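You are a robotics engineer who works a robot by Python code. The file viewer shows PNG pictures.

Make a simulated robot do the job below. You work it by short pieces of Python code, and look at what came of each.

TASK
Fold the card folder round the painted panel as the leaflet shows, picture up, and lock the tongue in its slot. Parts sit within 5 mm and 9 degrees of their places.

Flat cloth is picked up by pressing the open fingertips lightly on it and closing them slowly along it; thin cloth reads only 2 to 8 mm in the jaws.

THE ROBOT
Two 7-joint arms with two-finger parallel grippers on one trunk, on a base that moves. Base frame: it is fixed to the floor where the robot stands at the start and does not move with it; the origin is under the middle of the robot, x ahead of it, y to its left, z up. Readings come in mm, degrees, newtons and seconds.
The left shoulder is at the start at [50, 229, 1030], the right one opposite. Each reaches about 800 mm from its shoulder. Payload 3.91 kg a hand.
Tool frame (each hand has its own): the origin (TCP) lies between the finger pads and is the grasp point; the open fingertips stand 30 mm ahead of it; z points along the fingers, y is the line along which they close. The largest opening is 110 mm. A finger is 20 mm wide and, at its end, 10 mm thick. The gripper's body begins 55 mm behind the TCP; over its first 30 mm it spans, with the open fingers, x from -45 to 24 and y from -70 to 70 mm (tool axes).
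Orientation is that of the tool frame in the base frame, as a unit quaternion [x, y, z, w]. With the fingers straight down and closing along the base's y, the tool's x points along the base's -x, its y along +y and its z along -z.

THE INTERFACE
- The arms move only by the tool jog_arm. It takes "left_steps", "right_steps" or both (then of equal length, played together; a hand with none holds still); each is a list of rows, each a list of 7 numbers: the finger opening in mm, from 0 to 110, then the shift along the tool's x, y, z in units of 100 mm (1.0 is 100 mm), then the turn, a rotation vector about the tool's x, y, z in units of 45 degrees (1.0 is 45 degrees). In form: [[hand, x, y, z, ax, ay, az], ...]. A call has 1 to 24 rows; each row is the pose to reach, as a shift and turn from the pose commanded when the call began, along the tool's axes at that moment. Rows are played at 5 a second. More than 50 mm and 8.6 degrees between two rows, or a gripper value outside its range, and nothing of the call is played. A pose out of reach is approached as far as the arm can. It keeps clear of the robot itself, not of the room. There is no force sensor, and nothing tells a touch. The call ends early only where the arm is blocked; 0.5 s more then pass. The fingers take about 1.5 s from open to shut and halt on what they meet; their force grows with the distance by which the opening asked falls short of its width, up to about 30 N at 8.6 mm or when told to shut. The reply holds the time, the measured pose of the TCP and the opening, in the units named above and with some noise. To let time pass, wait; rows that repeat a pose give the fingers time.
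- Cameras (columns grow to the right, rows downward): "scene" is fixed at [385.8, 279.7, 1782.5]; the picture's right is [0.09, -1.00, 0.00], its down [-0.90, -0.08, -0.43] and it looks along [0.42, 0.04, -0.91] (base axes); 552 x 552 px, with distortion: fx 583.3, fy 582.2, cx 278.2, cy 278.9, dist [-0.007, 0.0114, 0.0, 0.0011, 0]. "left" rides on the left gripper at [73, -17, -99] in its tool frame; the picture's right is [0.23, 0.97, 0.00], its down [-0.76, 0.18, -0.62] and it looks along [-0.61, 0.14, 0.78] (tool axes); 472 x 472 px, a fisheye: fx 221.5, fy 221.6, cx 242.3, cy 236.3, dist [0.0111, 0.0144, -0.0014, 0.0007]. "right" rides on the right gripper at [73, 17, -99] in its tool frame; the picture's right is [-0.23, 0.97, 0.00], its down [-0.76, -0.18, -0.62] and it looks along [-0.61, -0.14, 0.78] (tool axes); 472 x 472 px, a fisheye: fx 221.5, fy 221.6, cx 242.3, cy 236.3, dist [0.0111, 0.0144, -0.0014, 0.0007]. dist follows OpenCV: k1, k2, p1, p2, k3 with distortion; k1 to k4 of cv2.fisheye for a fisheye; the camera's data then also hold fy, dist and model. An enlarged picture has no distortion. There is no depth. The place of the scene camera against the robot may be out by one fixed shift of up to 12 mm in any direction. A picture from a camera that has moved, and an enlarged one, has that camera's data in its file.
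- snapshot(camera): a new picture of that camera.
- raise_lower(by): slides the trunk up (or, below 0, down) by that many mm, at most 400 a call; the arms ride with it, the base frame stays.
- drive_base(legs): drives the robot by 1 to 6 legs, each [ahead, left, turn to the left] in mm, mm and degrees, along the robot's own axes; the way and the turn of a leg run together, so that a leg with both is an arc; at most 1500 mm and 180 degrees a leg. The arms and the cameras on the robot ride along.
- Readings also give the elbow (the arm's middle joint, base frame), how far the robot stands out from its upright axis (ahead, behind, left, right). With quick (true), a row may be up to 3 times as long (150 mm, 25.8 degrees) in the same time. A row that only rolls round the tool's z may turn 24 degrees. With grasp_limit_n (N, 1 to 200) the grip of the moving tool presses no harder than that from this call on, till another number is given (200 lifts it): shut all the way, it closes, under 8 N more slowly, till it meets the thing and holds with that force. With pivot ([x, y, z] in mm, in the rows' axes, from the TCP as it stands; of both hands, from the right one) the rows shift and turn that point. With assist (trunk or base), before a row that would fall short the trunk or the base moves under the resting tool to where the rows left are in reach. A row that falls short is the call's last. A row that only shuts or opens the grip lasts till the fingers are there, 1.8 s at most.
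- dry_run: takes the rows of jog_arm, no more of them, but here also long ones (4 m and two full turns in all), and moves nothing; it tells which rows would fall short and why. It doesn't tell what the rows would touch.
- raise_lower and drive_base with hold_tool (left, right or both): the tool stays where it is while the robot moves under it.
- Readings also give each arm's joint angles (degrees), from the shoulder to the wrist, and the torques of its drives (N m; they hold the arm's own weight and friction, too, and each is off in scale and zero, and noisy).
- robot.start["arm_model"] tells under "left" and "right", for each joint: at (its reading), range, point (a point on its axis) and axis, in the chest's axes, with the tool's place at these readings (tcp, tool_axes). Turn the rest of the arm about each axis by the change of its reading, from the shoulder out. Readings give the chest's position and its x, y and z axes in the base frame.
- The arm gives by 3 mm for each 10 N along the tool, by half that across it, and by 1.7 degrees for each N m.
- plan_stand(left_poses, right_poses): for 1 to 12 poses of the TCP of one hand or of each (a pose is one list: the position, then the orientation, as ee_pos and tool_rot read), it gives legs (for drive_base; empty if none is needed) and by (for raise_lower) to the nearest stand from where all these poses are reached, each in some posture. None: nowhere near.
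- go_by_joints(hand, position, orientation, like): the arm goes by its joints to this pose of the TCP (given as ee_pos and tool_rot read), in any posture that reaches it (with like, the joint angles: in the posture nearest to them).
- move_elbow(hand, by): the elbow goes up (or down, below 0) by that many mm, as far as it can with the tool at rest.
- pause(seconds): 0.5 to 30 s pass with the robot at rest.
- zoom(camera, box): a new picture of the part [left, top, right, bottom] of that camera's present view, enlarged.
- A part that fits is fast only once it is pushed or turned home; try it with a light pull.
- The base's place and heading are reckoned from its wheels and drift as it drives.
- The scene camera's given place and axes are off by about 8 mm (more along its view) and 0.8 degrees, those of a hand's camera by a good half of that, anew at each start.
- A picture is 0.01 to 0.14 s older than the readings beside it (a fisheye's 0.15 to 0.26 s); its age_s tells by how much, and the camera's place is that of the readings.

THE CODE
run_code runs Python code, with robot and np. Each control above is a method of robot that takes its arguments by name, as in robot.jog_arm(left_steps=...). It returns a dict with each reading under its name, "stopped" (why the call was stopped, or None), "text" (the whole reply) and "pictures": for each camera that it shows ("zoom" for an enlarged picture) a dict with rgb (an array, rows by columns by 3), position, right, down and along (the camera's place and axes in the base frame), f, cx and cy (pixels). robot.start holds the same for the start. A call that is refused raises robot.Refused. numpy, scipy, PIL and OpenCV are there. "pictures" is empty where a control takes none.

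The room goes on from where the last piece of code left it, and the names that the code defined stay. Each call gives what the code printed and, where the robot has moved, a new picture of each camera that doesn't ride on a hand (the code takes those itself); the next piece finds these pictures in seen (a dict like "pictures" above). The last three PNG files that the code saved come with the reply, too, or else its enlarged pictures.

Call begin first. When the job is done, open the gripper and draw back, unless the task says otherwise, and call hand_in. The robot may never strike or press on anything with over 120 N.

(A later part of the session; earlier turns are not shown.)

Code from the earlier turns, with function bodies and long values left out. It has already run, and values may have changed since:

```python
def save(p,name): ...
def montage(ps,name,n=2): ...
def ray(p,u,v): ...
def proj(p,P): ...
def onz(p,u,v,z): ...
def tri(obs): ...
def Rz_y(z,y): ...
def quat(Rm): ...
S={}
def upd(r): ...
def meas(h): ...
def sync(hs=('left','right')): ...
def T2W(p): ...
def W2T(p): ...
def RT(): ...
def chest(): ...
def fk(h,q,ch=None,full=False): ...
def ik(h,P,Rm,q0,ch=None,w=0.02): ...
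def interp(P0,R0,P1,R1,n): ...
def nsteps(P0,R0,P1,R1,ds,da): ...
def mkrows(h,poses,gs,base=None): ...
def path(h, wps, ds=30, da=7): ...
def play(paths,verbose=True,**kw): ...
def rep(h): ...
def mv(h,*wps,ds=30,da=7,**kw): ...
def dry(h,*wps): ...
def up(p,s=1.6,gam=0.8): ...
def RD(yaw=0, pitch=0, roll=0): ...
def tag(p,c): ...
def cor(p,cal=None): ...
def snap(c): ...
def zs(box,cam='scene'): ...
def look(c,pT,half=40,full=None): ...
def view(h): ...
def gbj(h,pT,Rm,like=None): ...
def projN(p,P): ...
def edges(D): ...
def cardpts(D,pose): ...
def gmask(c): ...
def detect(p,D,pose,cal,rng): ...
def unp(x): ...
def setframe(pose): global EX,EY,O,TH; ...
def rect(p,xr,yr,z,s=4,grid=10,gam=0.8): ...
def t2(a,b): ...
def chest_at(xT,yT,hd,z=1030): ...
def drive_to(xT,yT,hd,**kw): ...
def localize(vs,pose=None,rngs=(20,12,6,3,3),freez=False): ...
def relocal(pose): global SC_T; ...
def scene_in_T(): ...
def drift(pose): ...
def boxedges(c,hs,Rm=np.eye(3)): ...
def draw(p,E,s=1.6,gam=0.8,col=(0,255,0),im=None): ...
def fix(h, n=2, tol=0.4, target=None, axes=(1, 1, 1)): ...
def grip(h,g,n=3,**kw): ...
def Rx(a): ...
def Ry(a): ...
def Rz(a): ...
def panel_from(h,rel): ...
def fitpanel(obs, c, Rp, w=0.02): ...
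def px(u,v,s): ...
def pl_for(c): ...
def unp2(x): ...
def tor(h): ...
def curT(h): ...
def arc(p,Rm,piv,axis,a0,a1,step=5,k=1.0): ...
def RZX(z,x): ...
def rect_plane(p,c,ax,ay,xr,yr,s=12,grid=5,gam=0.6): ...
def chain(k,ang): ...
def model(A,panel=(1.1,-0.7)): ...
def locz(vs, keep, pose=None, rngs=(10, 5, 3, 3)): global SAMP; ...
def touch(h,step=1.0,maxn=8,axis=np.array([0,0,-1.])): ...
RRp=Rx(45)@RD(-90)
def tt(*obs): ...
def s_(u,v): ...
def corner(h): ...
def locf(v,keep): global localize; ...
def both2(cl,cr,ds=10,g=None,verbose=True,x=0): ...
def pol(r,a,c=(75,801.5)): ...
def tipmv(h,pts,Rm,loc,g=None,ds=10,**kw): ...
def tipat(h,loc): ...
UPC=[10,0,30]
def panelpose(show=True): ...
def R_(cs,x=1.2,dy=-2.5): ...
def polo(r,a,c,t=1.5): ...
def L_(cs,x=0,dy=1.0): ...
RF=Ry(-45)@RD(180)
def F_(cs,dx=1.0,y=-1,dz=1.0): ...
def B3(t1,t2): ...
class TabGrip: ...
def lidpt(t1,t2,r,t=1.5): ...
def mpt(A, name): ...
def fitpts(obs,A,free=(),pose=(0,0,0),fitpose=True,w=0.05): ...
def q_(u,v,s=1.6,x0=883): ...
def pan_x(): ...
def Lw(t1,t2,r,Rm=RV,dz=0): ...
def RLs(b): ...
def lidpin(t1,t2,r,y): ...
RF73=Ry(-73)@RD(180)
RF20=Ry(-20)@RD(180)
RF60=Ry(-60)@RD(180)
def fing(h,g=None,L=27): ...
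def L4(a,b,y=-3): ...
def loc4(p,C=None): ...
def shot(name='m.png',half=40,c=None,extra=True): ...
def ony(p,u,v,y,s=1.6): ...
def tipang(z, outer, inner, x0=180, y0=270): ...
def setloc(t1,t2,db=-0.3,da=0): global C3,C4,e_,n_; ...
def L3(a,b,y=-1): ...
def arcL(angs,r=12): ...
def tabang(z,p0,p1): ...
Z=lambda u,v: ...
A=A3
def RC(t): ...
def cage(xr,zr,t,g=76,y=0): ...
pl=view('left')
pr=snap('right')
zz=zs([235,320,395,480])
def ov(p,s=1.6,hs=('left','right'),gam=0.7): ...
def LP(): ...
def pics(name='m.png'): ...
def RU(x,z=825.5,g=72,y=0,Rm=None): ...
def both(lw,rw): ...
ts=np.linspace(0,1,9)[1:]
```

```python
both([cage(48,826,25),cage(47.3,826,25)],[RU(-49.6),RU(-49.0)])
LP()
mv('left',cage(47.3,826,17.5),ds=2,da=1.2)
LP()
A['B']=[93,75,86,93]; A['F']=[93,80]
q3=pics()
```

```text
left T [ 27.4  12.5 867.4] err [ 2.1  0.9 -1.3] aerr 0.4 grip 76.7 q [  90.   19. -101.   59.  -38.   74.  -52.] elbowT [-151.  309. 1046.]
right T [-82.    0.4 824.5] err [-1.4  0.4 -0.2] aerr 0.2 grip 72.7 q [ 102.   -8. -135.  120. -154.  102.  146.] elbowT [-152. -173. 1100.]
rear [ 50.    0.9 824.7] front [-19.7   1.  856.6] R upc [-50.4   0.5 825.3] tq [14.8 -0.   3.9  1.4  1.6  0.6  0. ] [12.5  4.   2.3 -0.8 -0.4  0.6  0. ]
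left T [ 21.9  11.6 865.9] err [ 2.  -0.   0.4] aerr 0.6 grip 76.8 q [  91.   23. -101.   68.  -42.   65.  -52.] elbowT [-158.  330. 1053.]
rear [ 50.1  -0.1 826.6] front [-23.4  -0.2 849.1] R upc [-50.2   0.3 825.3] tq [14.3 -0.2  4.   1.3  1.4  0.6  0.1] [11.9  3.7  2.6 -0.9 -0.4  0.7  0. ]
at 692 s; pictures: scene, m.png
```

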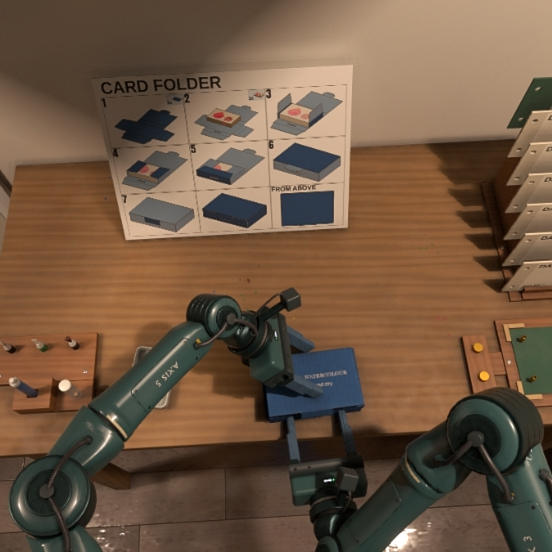

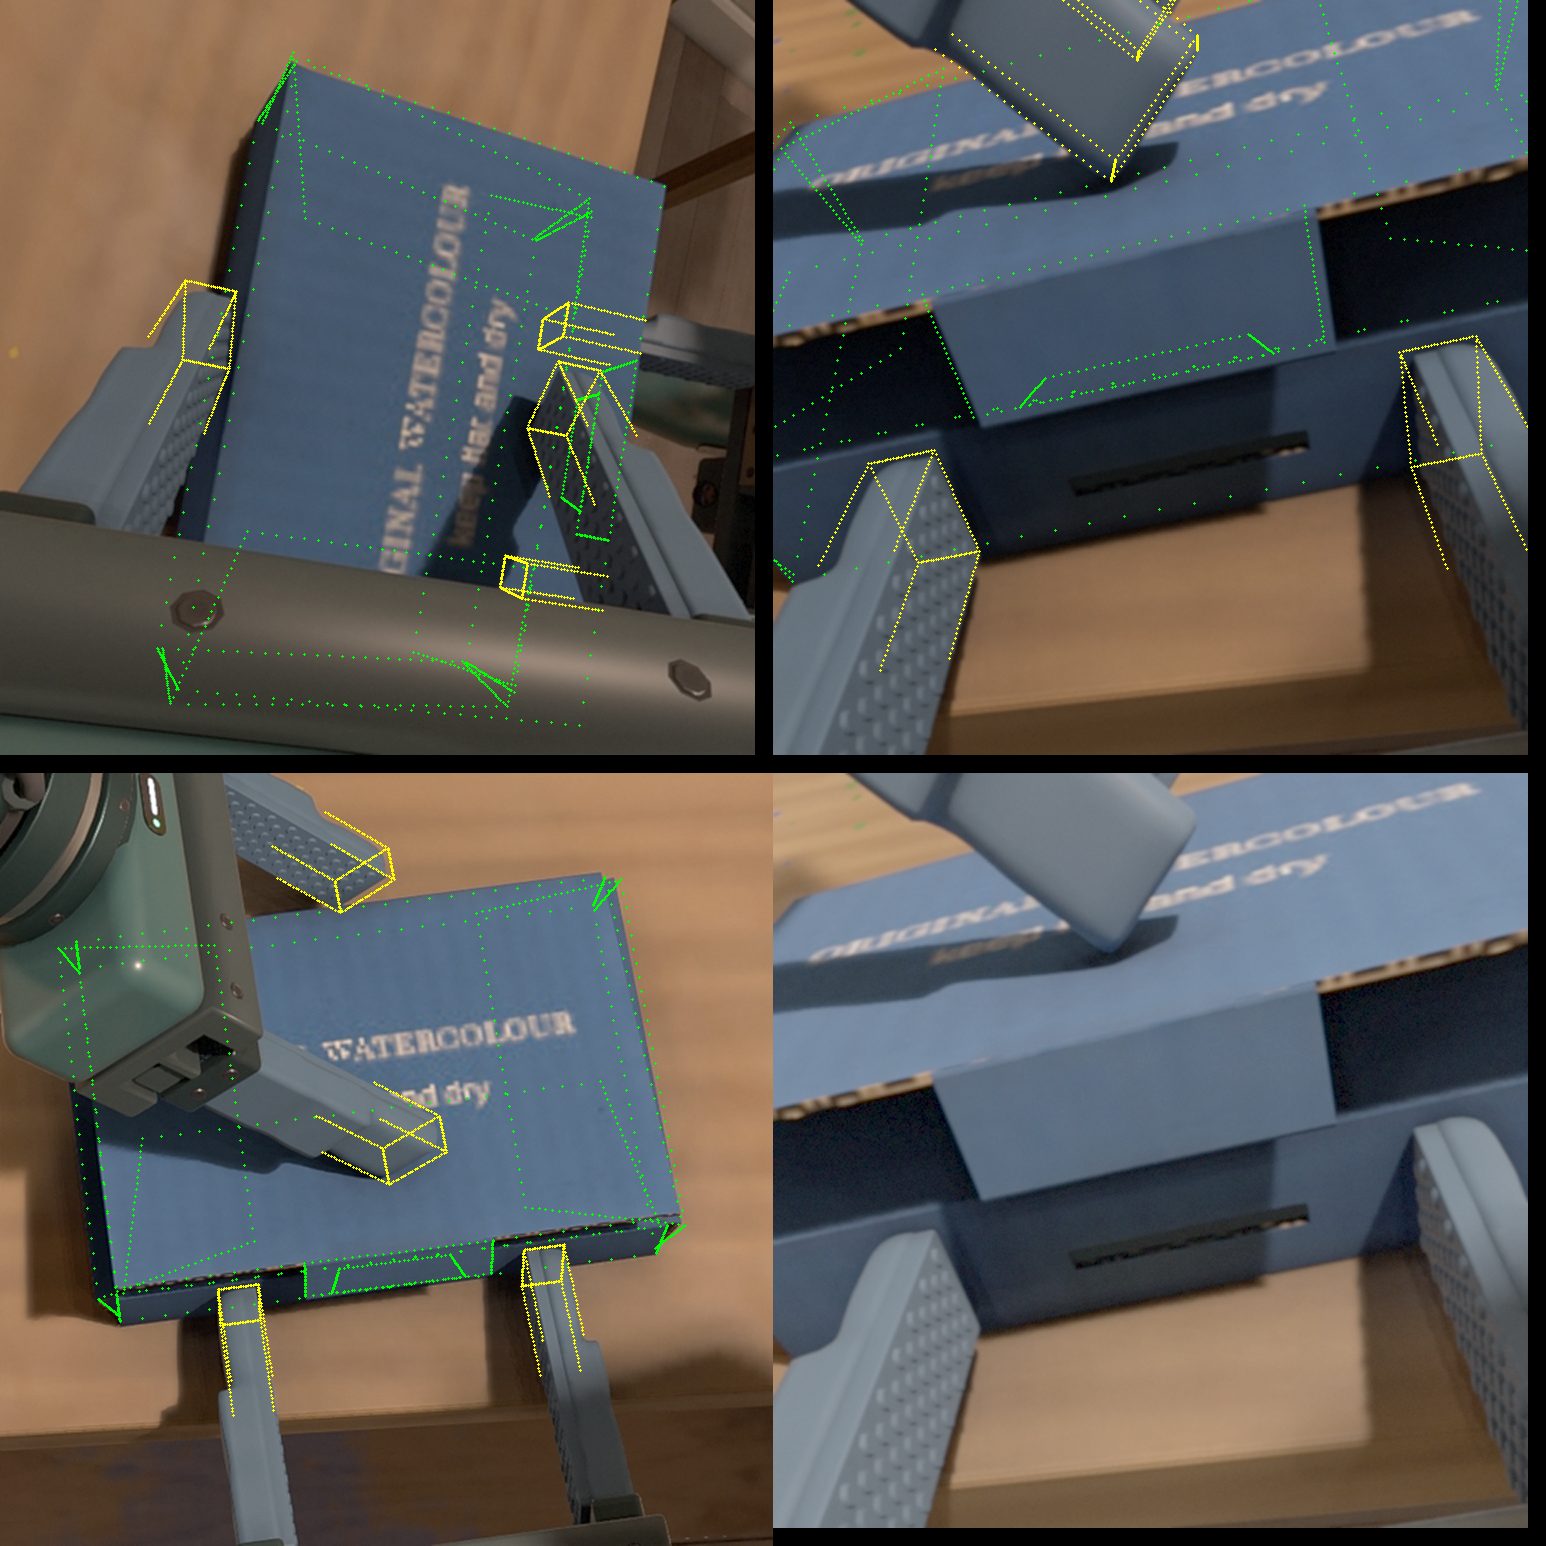

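```python
mv('left',cage(47.3,826,15),ds=2,da=0.8); LP()
upd(robot.pause(seconds=0.5)); a1=look('right',[-55,0,828],60)
mv('left',cage(47.3,826,12.8),ds=2,da=0.8); LP()
upd(robot.pause(seconds=0.5)); a2=look('right',[-55,0,828],60); z2=zs([280,390,350,440])
A['B']=[93,77,86,93]; i1=ov(a1,hs=(),gam=0.5)
A['B']=[93,79.2,86,93]; i2=ov(a2,hs=(),gam=0.5)
montage([i1,i2,ov(z2,1.4,hs=()),up(a2,1.6,0.5)],'m.png',2)
```

```text
left T [ 20.9  11.3 864.5] err [ 2.7 -0.3  0.3] aerr 0.4 grip 76.8 q [  92.   24. -102.   71.  -44.   63.  -51.] elbowT [-159.  337. 1054.]
rear [ 50.7  -0.3 826.3] front [-23.6  -0.4 845.8] R upc [-50.1   0.1 825.3] tq [14.1 -0.2  4.1  1.6  1.4  0.5  0. ] [11.6  3.2  2.9 -1.2 -0.4  0.7  0. ]
left T [ 19.4  11.6 861.9] err [ 2.6  0.  -1.2] aerr 0.2 grip 76.7 q [  92.   25. -102.   73.  -45.   61.  -52.] elbowT [-163.  340. 1054.]
rear [ 50.4  -0.  824.8] front [-24.5  -0.  841.6] R upc [-49.9   0.1 825.3] tq [13.7 -1.2  4.2  1.3  1.5  0.3 -0.1] [11.8  3.5  2.8 -1.1 -0.5  0.6  0. ]
at 695 s; pictures: scene, m.png
```

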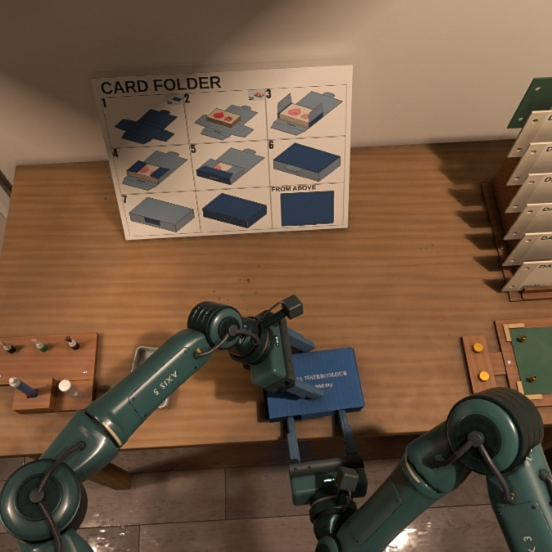

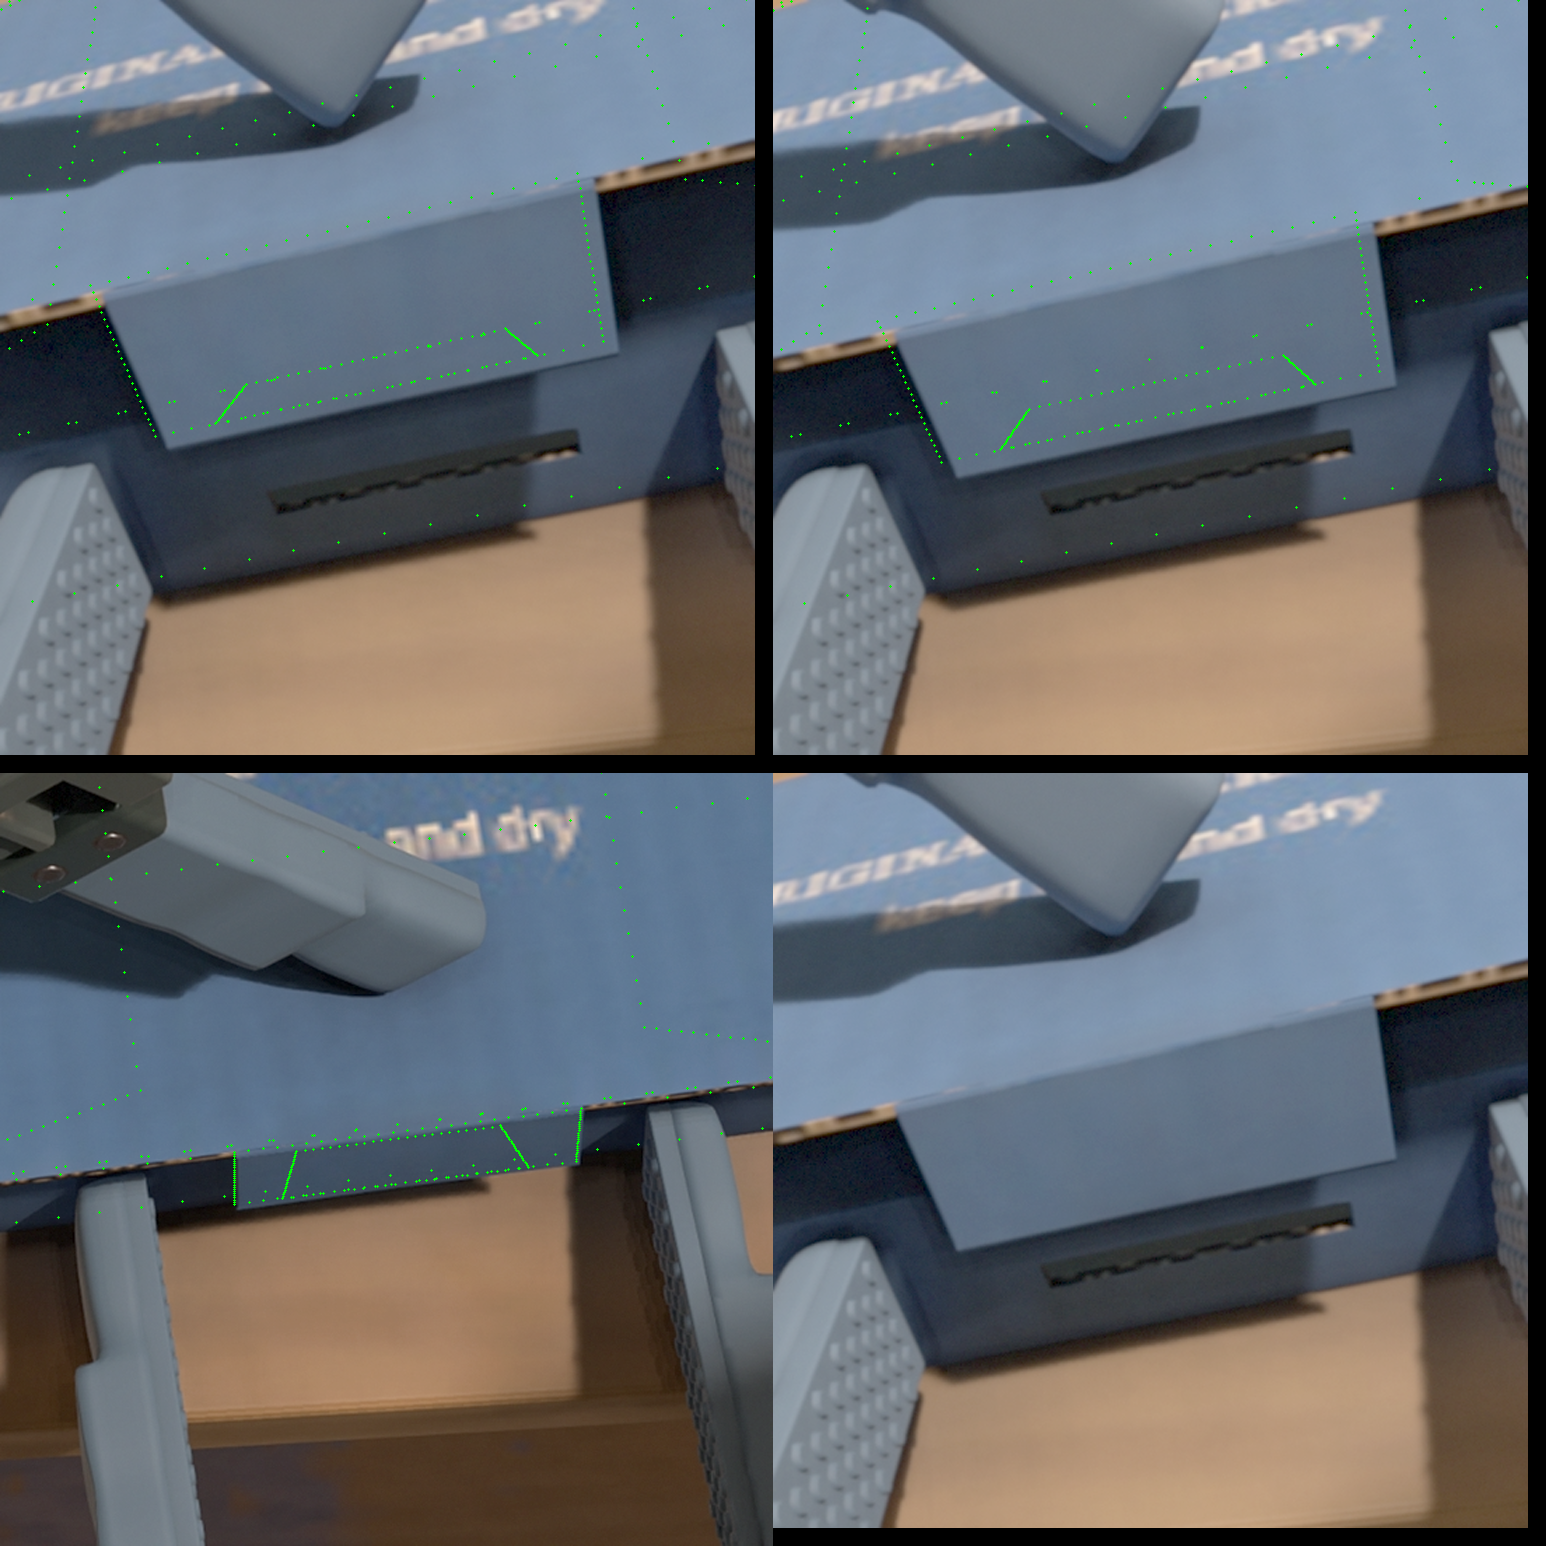

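```python
mv('left',cage(47.3,826,9),ds=2,da=0.8); LP()
upd(robot.pause(seconds=0.5)); a1=look('right',[-55,0,828],60); z1=zs([280,390,350,440])
mv('left',cage(47.3,826,6),ds=2,da=0.8); LP()
upd(robot.pause(seconds=0.5)); a2=look('right',[-55,0,828],60); z2=zs([280,390,350,440])
A['B']=[93,84,86,93]; i1=ov(a1,hs=(),gam=0.5); j1=ov(z1,1.4,hs=())
A['B']=[93,87,86,93]; i2=ov(a2,hs=(),gam=0.5)
montage([i1,i2,j1,ov(z2,1.4,hs=())],'m.png',2)
```

```text
left T [ 17.   12.1 861.4] err [2.7 0.5 0.4] aerr 0.4 grip 76.8 q [  93.   26. -103.   77.  -48.   56.  -51.] elbowT [-163.  350. 1058.]
rear [ 50.5   0.7 826.4] front [-25.4   0.3 838.2] R upc [-50.3   0.3 825.3] tq [13.1 -0.6  4.3  1.2  1.2  0.4 -0.1] [12.2  3.6  2.6 -1.1 -0.4  0.6  0. ]
left T [ 14.2  12.  860.2] err [1.7 0.4 1. ] aerr 0.6 grip 76.7 q [  93.   27. -104.   80.  -51.   53.  -50.] elbowT [-167.  353. 1064.]
rear [ 49.6   0.6 827.2] front [-26.7   0.1 834.6] R upc [-50.2   0.2 825.3] tq [13.4 -0.5  4.1  1.9  1.2  0.3  0. ] [11.9  3.5  2.7 -1.  -0.5  0.7  0. ]
at 699 s; pictures: scene, m.png
```

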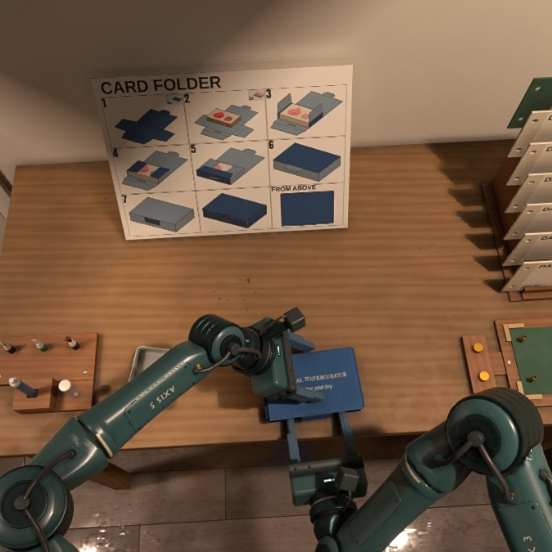

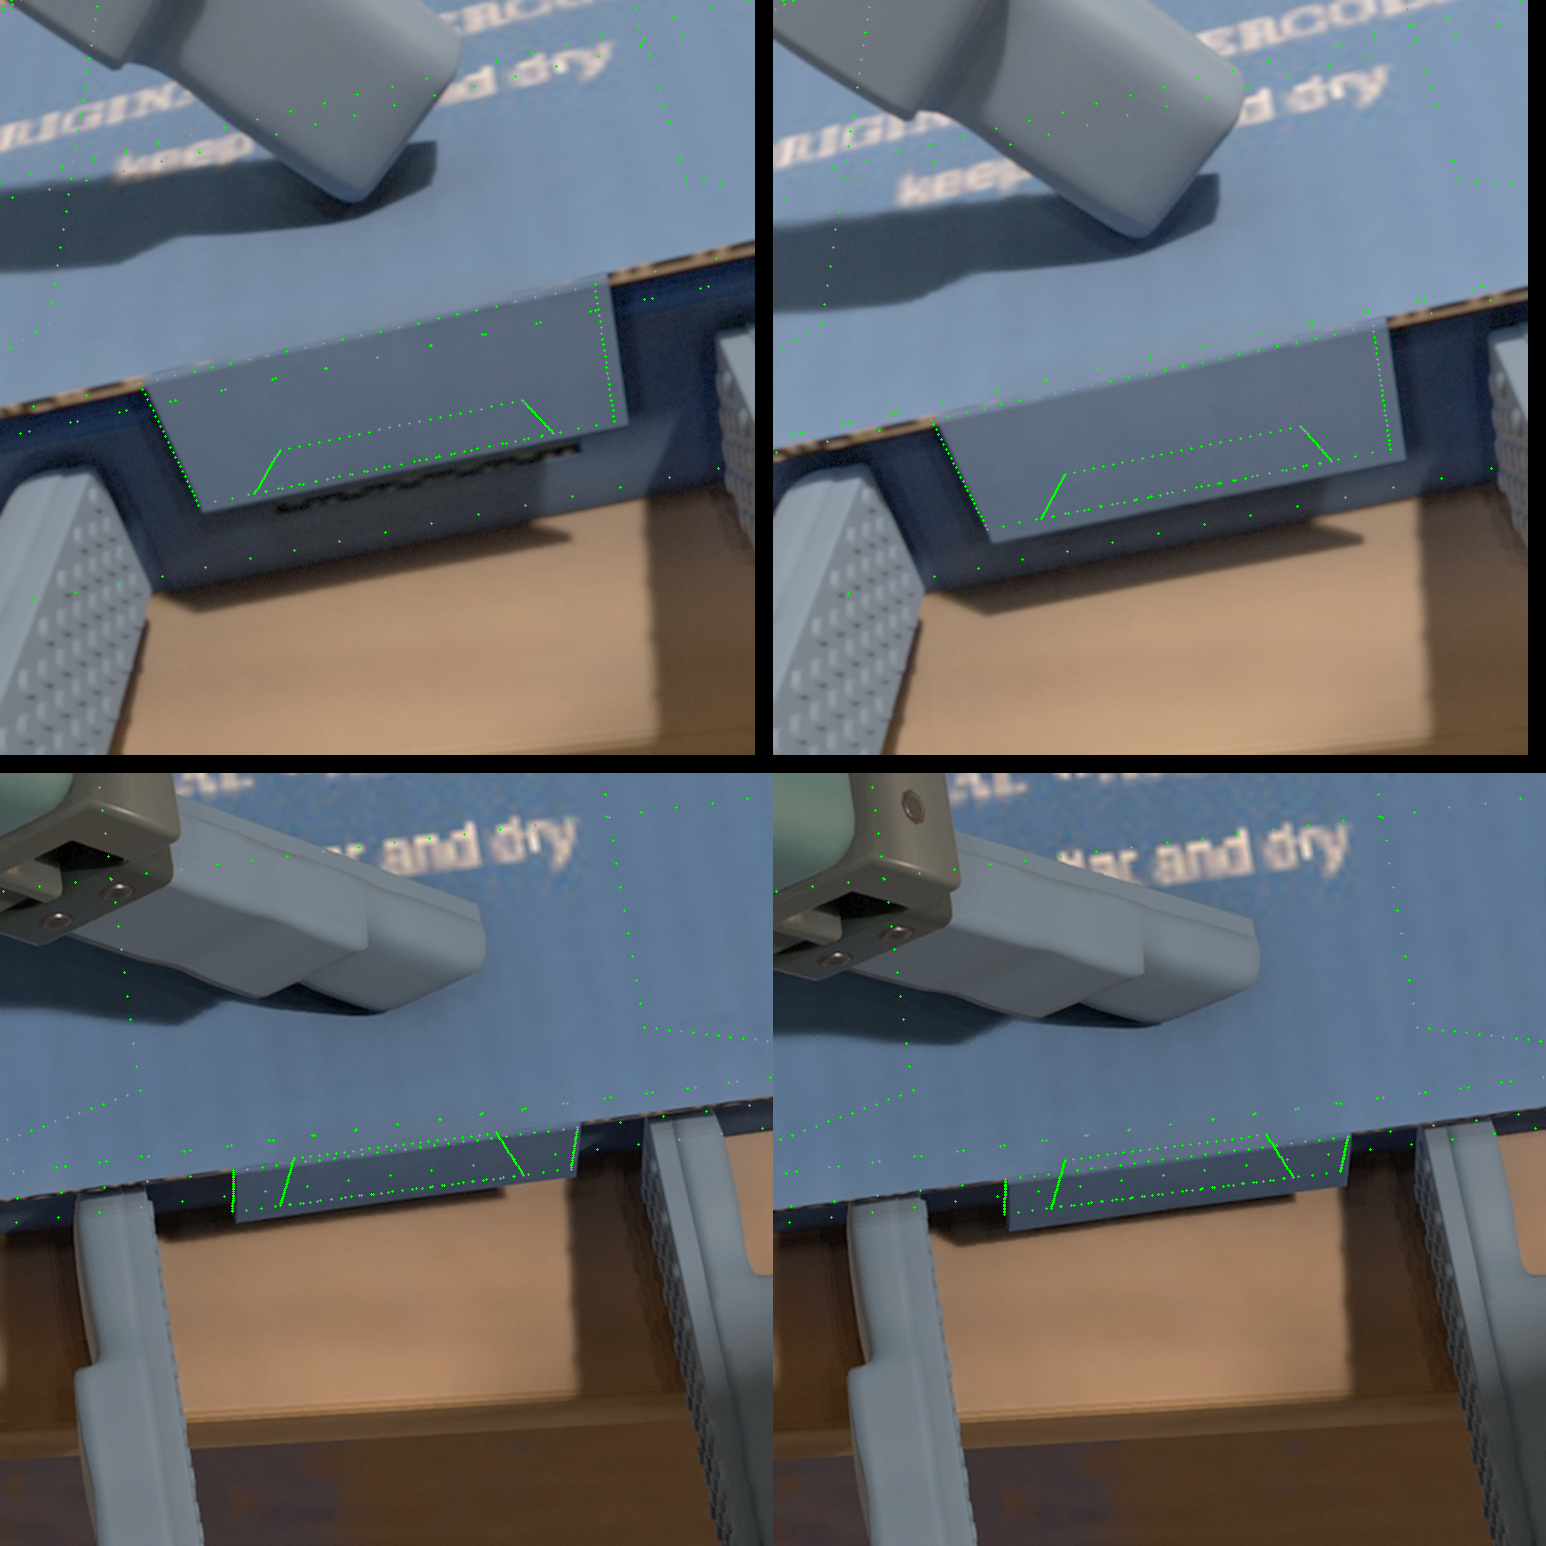

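```python
mv('left',cage(47.3,826,4.8),ds=2,da=0.6); LP()
upd(robot.pause(seconds=0.5)); a3=look('right',[-55,0,828],60); z3=zs([280,390,350,440])
montage([ov(a2,hs=(),gam=0.5),ov(a3,hs=(),gam=0.5),ov(z2,1.4,hs=()),ov(z3,1.4,hs=())],'m.png',2)
```

```text
left T [ 14.6  12.1 858.6] err [2.7 0.5 0.1] aerr 0.3 grip 76.7 q [  93.   28. -104.   81.  -51.   52.  -50.] elbowT [-166.  357. 1064.]
rear [ 50.4   0.7 826.1] front [-26.1   0.3 832.5] R upc [-49.9   0.3 825.3] tq [13.6  0.1  4.1  1.3  0.9  0.2  0. ] [12.1  3.7  2.7 -0.8 -0.5  0.6  0. ]
at 700 s; pictures: scene, m.png
```

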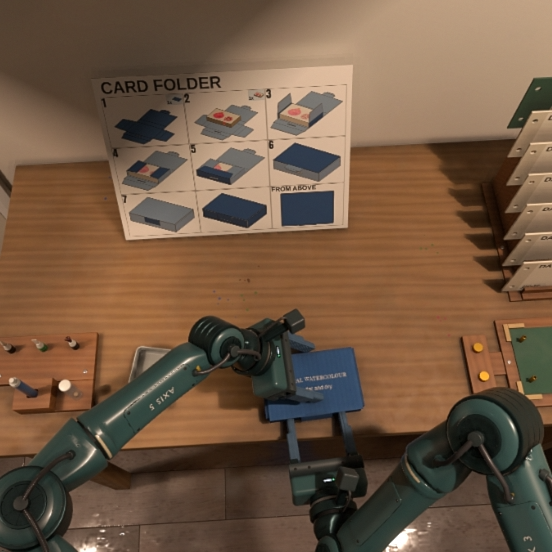

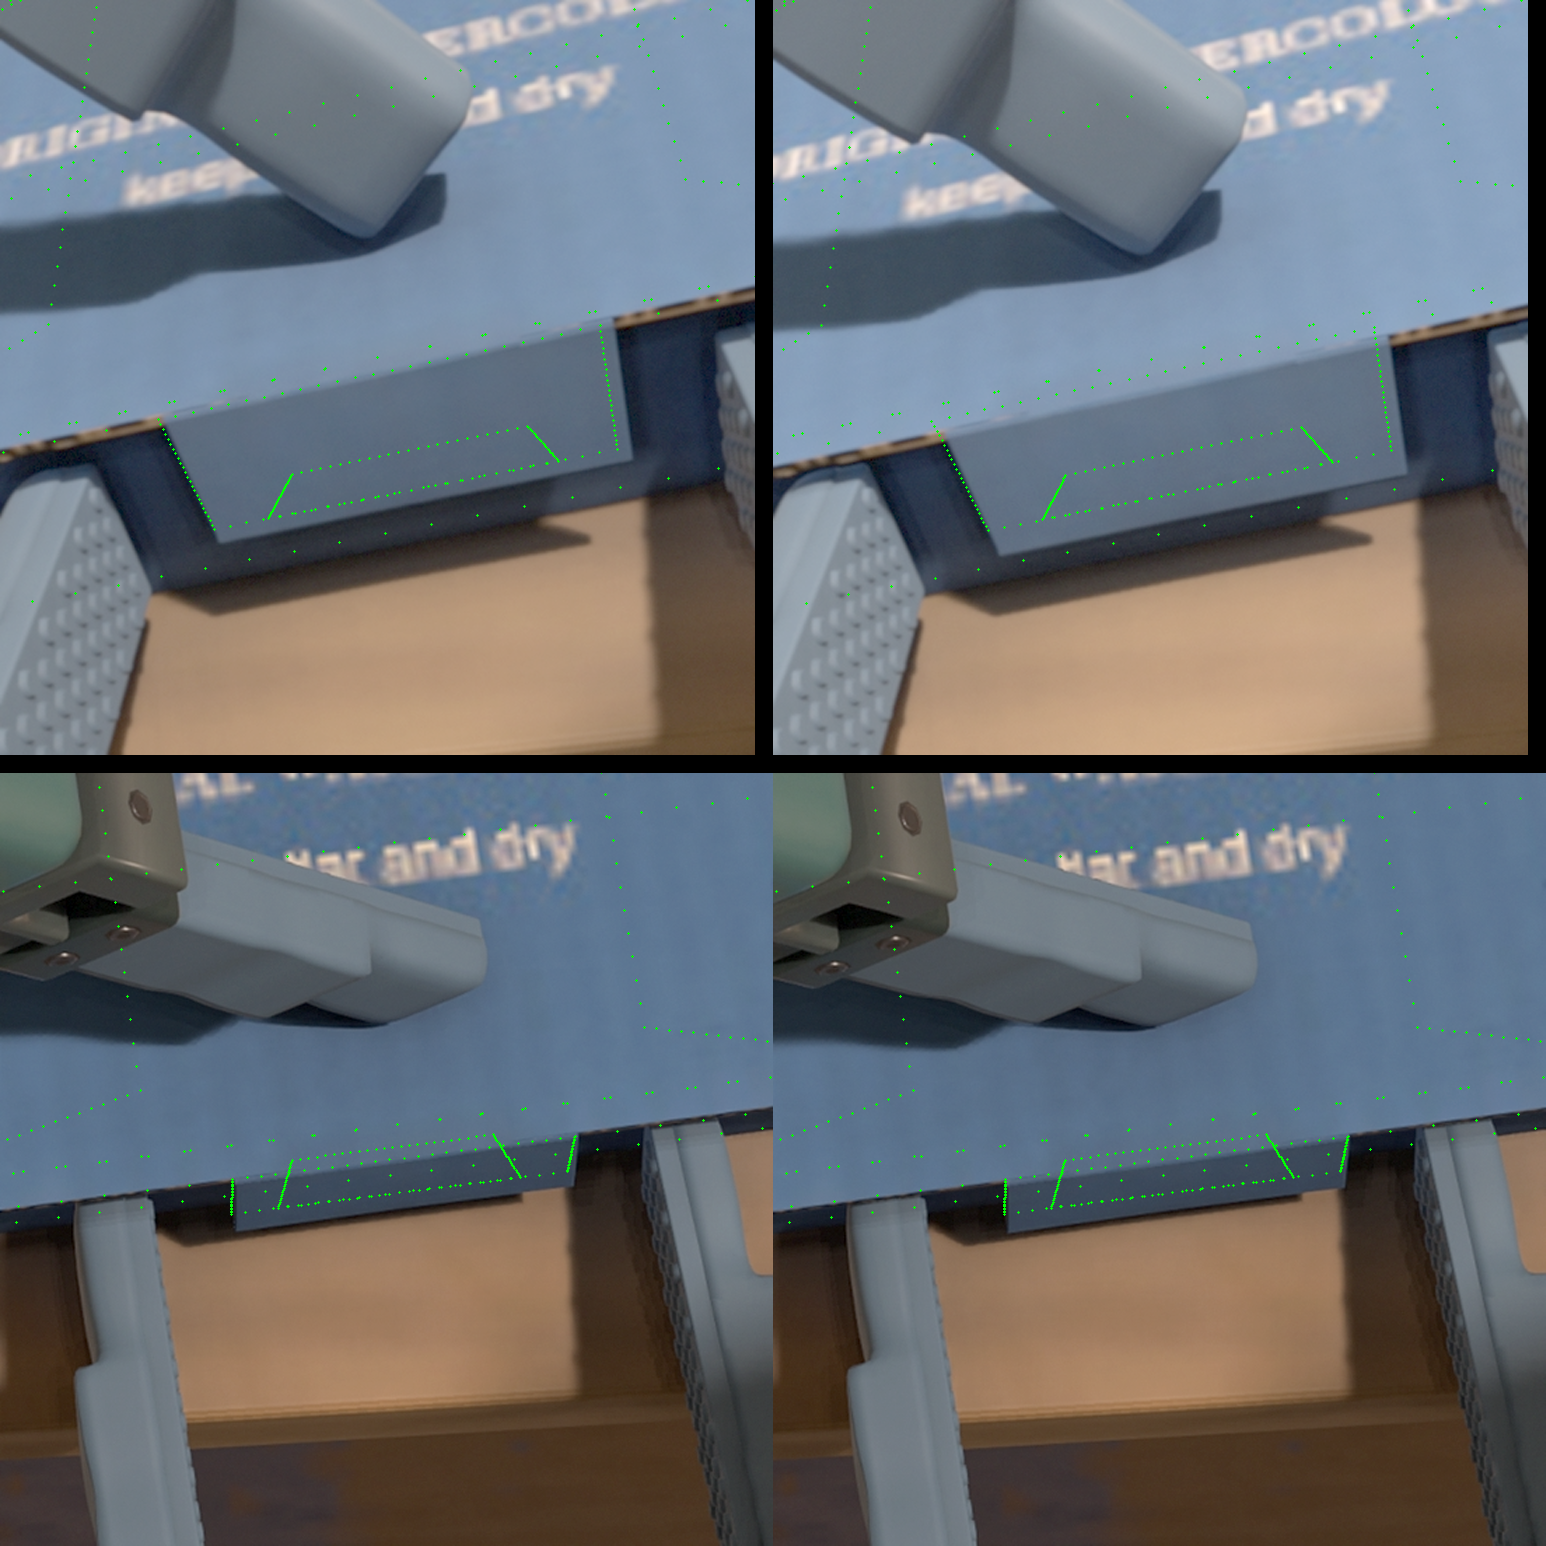

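```python
both([cage(48.3,826,5),cage(49.5,826,5.2)],[RU(-50.5),RU(-52)]); LP()
tipmv('right',[(-56,0,825.5),(-80,0,830)],RF73,UPC,g=72,ds=4); LP()
upd(robot.pause(seconds=0.5)); a4=look('right',[-55,0,828],60); z4=zs([280,390,350,440])
montage([ov(a4,hs=(),gam=0.5),ov(z4,1.4,hs=())],'m.png',2)
RS=Rx(70)@RD(-90)
print(RS.round(2),RS@np.array([73,17,-99]))
RFy=Rz(45)@RF73
print(RFy@np.array([73,17,-99]))
dry('right',((-115,-70,850),RFy),((-110,-120,850),RS))
dry('right',((-115,-70,850),RFy),((-110,-100,830),Rz(70)@RF73))
```

```text
left T [ 14.6  12.1 858.6] err [ 0.3  0.5 -0.1] aerr 0.1 grip 76.3 q [  93.   28. -104.   81.  -51.   52.  -50.] elbowT [-166.  356. 1060.]
right T [-82.6  -0.4 825.6] err [ 1.  -0.4  0.9] aerr 0.3 grip 72.7 q [ 102.   -8. -135.  120. -154.  102.  146.] elbowT [-152. -173. 1100.]
rear [ 50.    0.6 825.9] front [-26.    0.4 832.7] R upc [-51.   -0.3 826.4] tq [13.4 -0.4  4.4  0.2  0.6 -0.1 -0.1] [10.9  1.9  3.4  0.3 -0.3  0.7  0. ]
right T [-111.7    0.   830.1] err [-0.1  0.   0.9] aerr 0.3 grip 72.7 q [ 101.   -9. -133.  124. -153.  108.  148.] elbowT [-149. -164. 1096.]
rear [ 50.1   0.6 825.9] front [-26.    0.3 832.7] R upc [-80.1   0.1 830.9] tq [14.1  0.5  4.4  0.4  0.5 -0.2 -0. ] [10.3  1.9  3.5  0.5 -0.3  0.8  0. ]
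[[-0.   1.   0. ]
 [ 0.3  0.   0.9]
 [ 0.9  0.  -0.3]] [ 17.  -68.1 102.5]
[-39.8 -63.9  98.8]
right hand would fall short: row 1, 2 (row 1: joint 3, 5 at its end (1 is at the shoulder); short by 49.0 mm and 30.0 degrees; another posture of the arm reaches the last pose; with assist the robot looks for a place from which the rows are in reach)
right hand would fall short: row 1, 2 (row 1: joint 3, 5 at its end (1 is at the shoulder); short by 49.0 mm and 30.0 degrees; another posture of the arm reaches the last pose; with assist the robot looks for a place from which the rows are in reach)
at 703 s; pictures: scene, m.png
```

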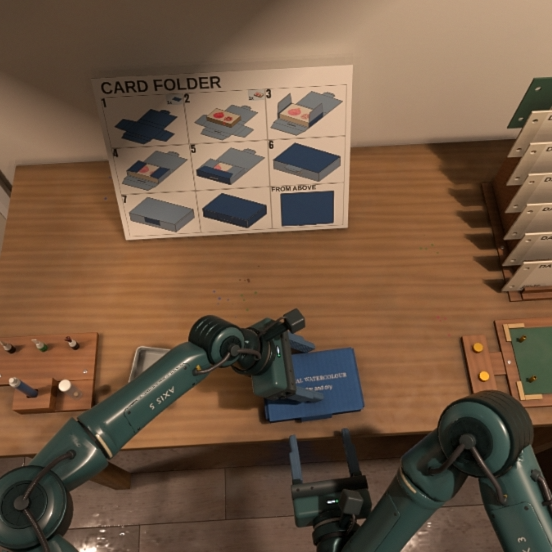

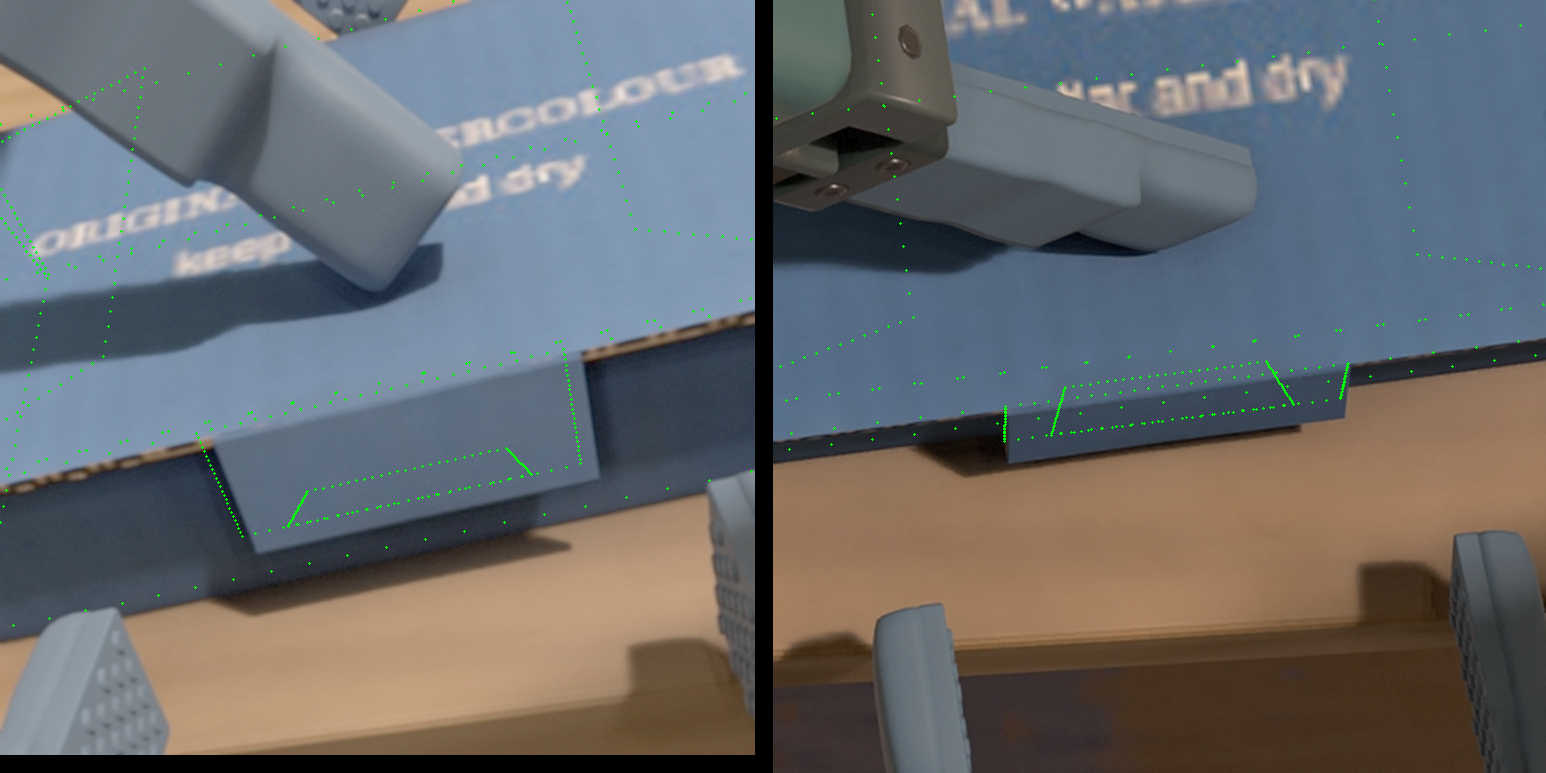

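```python
w1=[((-110,-20,880),RF60),((-100,-80,920),RF),((-90,-130,940),RF20),((-105,-150,920),RRp),((-120,-110,850),RS)]
dry('right',*w1)
```

```text
every row is in reach
at 703 s; pictures: scene
```

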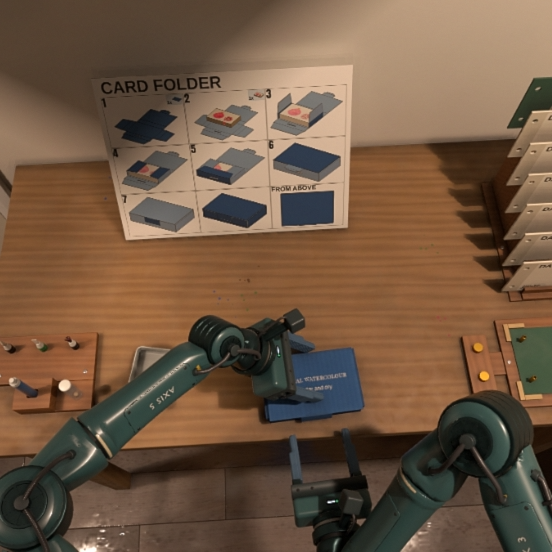

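```python
mv('right',*[(w[0],w[1],0) for w in w1],ds=25,da=7)
pr=view('right'); a5=look('right',[-55,-15,820],40)
montage([ov(pr,hs=()),up(a5,1.6,0.45),ov(a5,hs=(),gam=0.45)],'m.png',2); LP()
```

```text
right T [-119.6 -109.8  851.9] err [0.4 0.2 1.9] aerr 0.4 grip 0.0 q [ 71.  65. -94. 114. -28.  37. -90.] elbowT [-311. -501. 1003.]
rear [ 49.9   0.7 826.2] front [-26.    0.5 833. ] R upc [-119.9  -78.1  851.4] tq [13.7  0.2  4.3  0.2  0.4 -0.2 -0.1] [10.   3.6  5.3  2.1  0.6 -0.1  0.1]
at 710 s; pictures: scene, m.png
```

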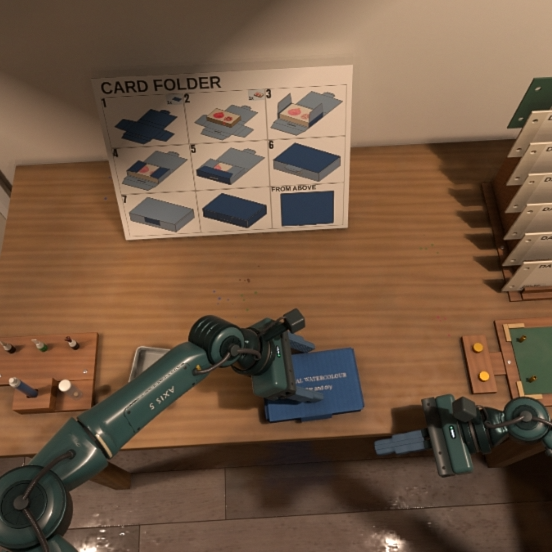

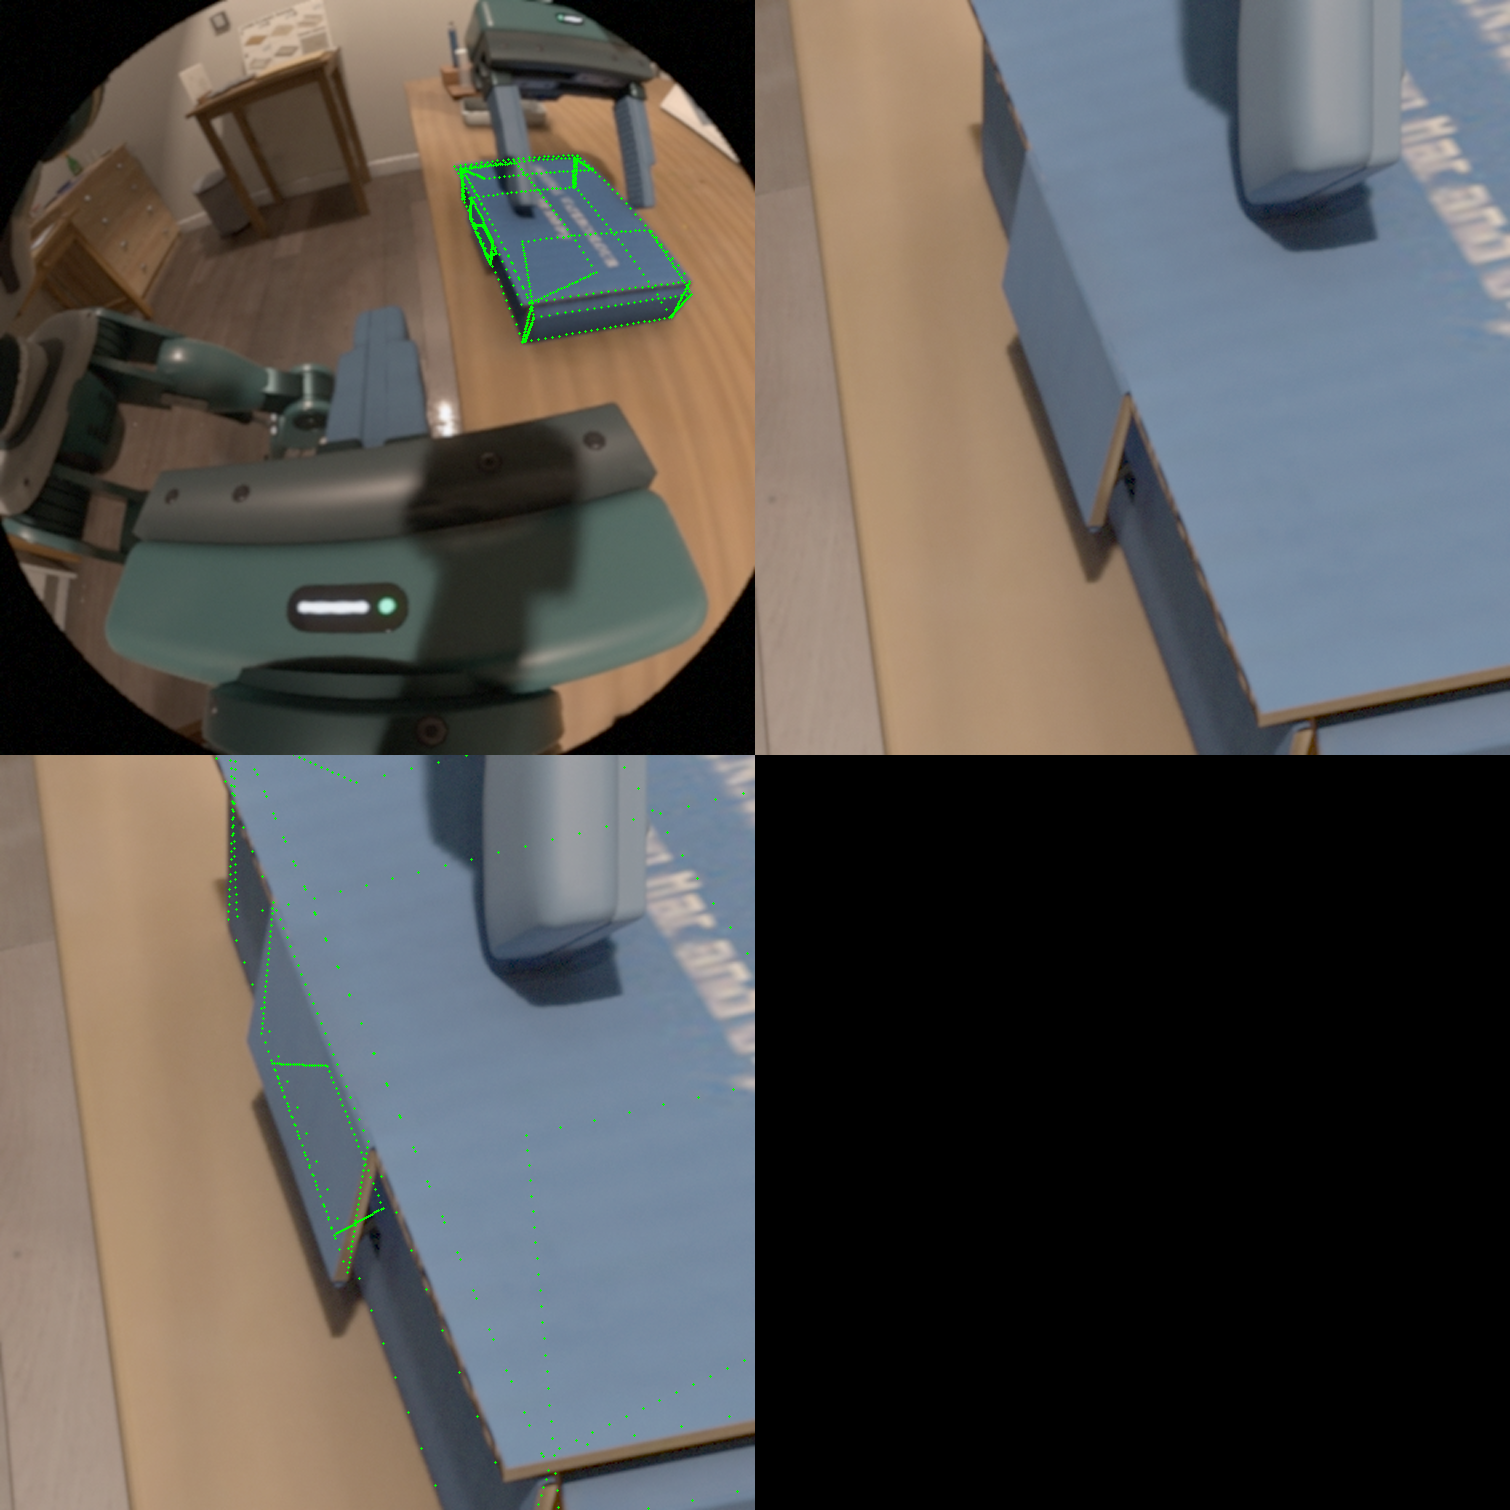

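```python
RS2=Rx(82)@RD(-90)
mv('right',((-122,-50,848),RS2,0),ds=15,da=5)
upd(robot.pause(seconds=0.7)); a6=look('right',[-55,-18,818],39)
u,v=proj(cor(a6),T2W([-54,-20,818])); u=int(u);v=int(v)
montage([up(a6,1.6,0.45),up(a6['rgb'][v-60:v+60,u-60:u+60],6.3,0.4)],'m.png',2); print(W2T(a6['position']))
```

```text
right T [-120.6  -49.3  847.9] err [ 1.4  0.7 -0.1] aerr 0.2 grip 0.0 q [  60.   56.  -88.  111.  -16.   32. -105.] elbowT [-291. -472.  961.]
[-102.1 -138.7  936.2]
at 712 s; pictures: scene, m.png
```

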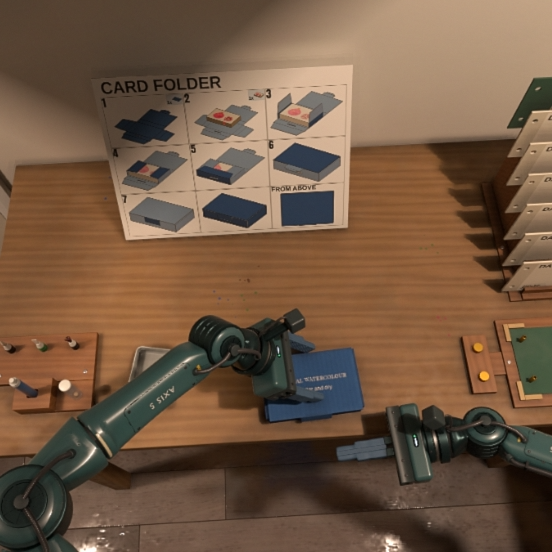

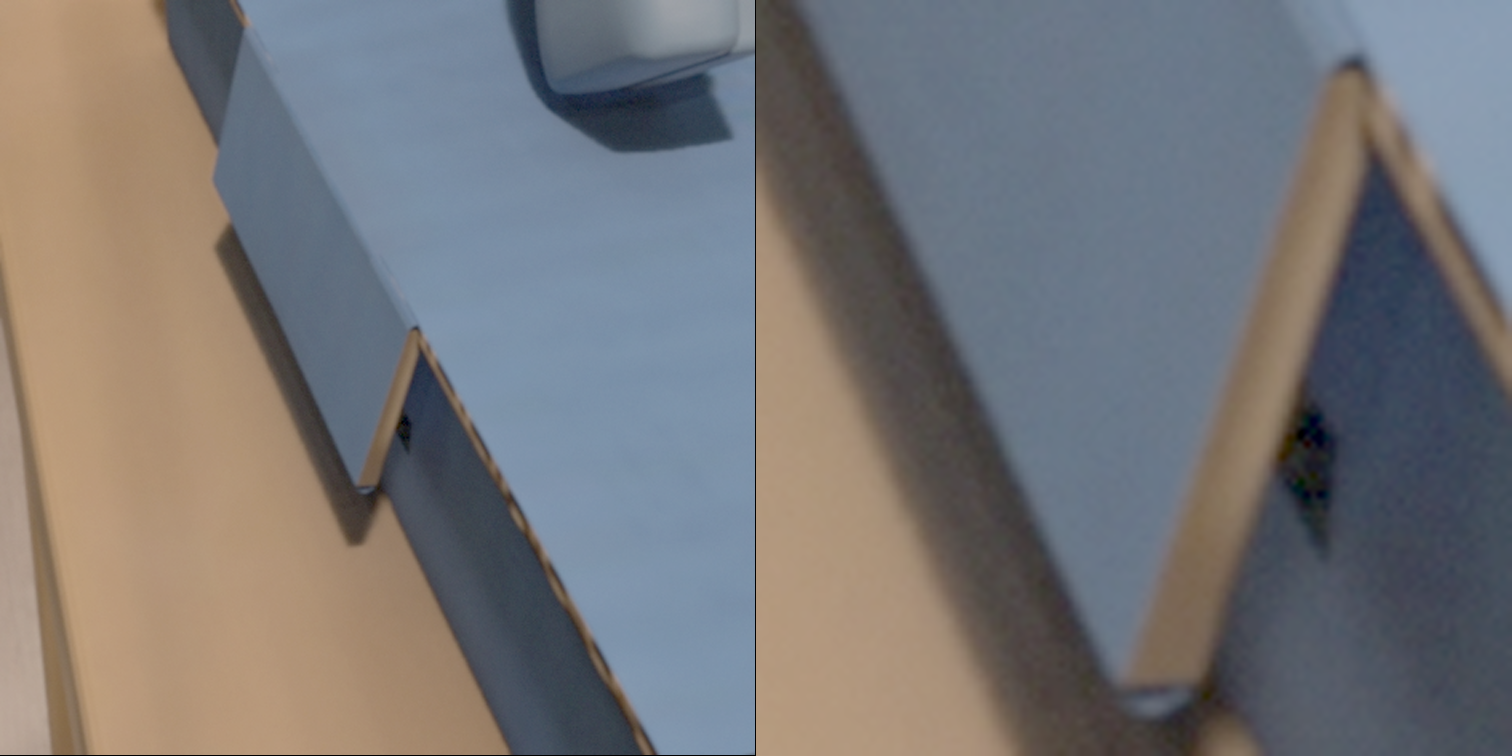

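```python
mv('right',((-100,-70,850),RS2,0),ds=15,da=5)
def side(name='m.png'):
    upd(robot.pause(seconds=0.7)); a6=look('right',[-55,-18,818],39)
    u,v=proj(cor(a6),T2W([-54,-20,818])); u=int(u);v=int(v)
    montage([up(a6,1.6,0.45),up(a6['rgb'][v-50:v+50,u-50:u+50],7.5,0.4)],name,2); print(W2T(a6['position'])); return a6
a7=side()
```

```text
right T [-100.3  -71.2  850. ] err [-0.3 -1.2  0. ] aerr 0.4 grip 0.0 q [  61.   56.  -87.  107.  -15.   37. -104.] elbowT [-293. -476.  963.]
[ -83.7 -160.   937.5]
at 715 s; pictures: scene, m.png
```

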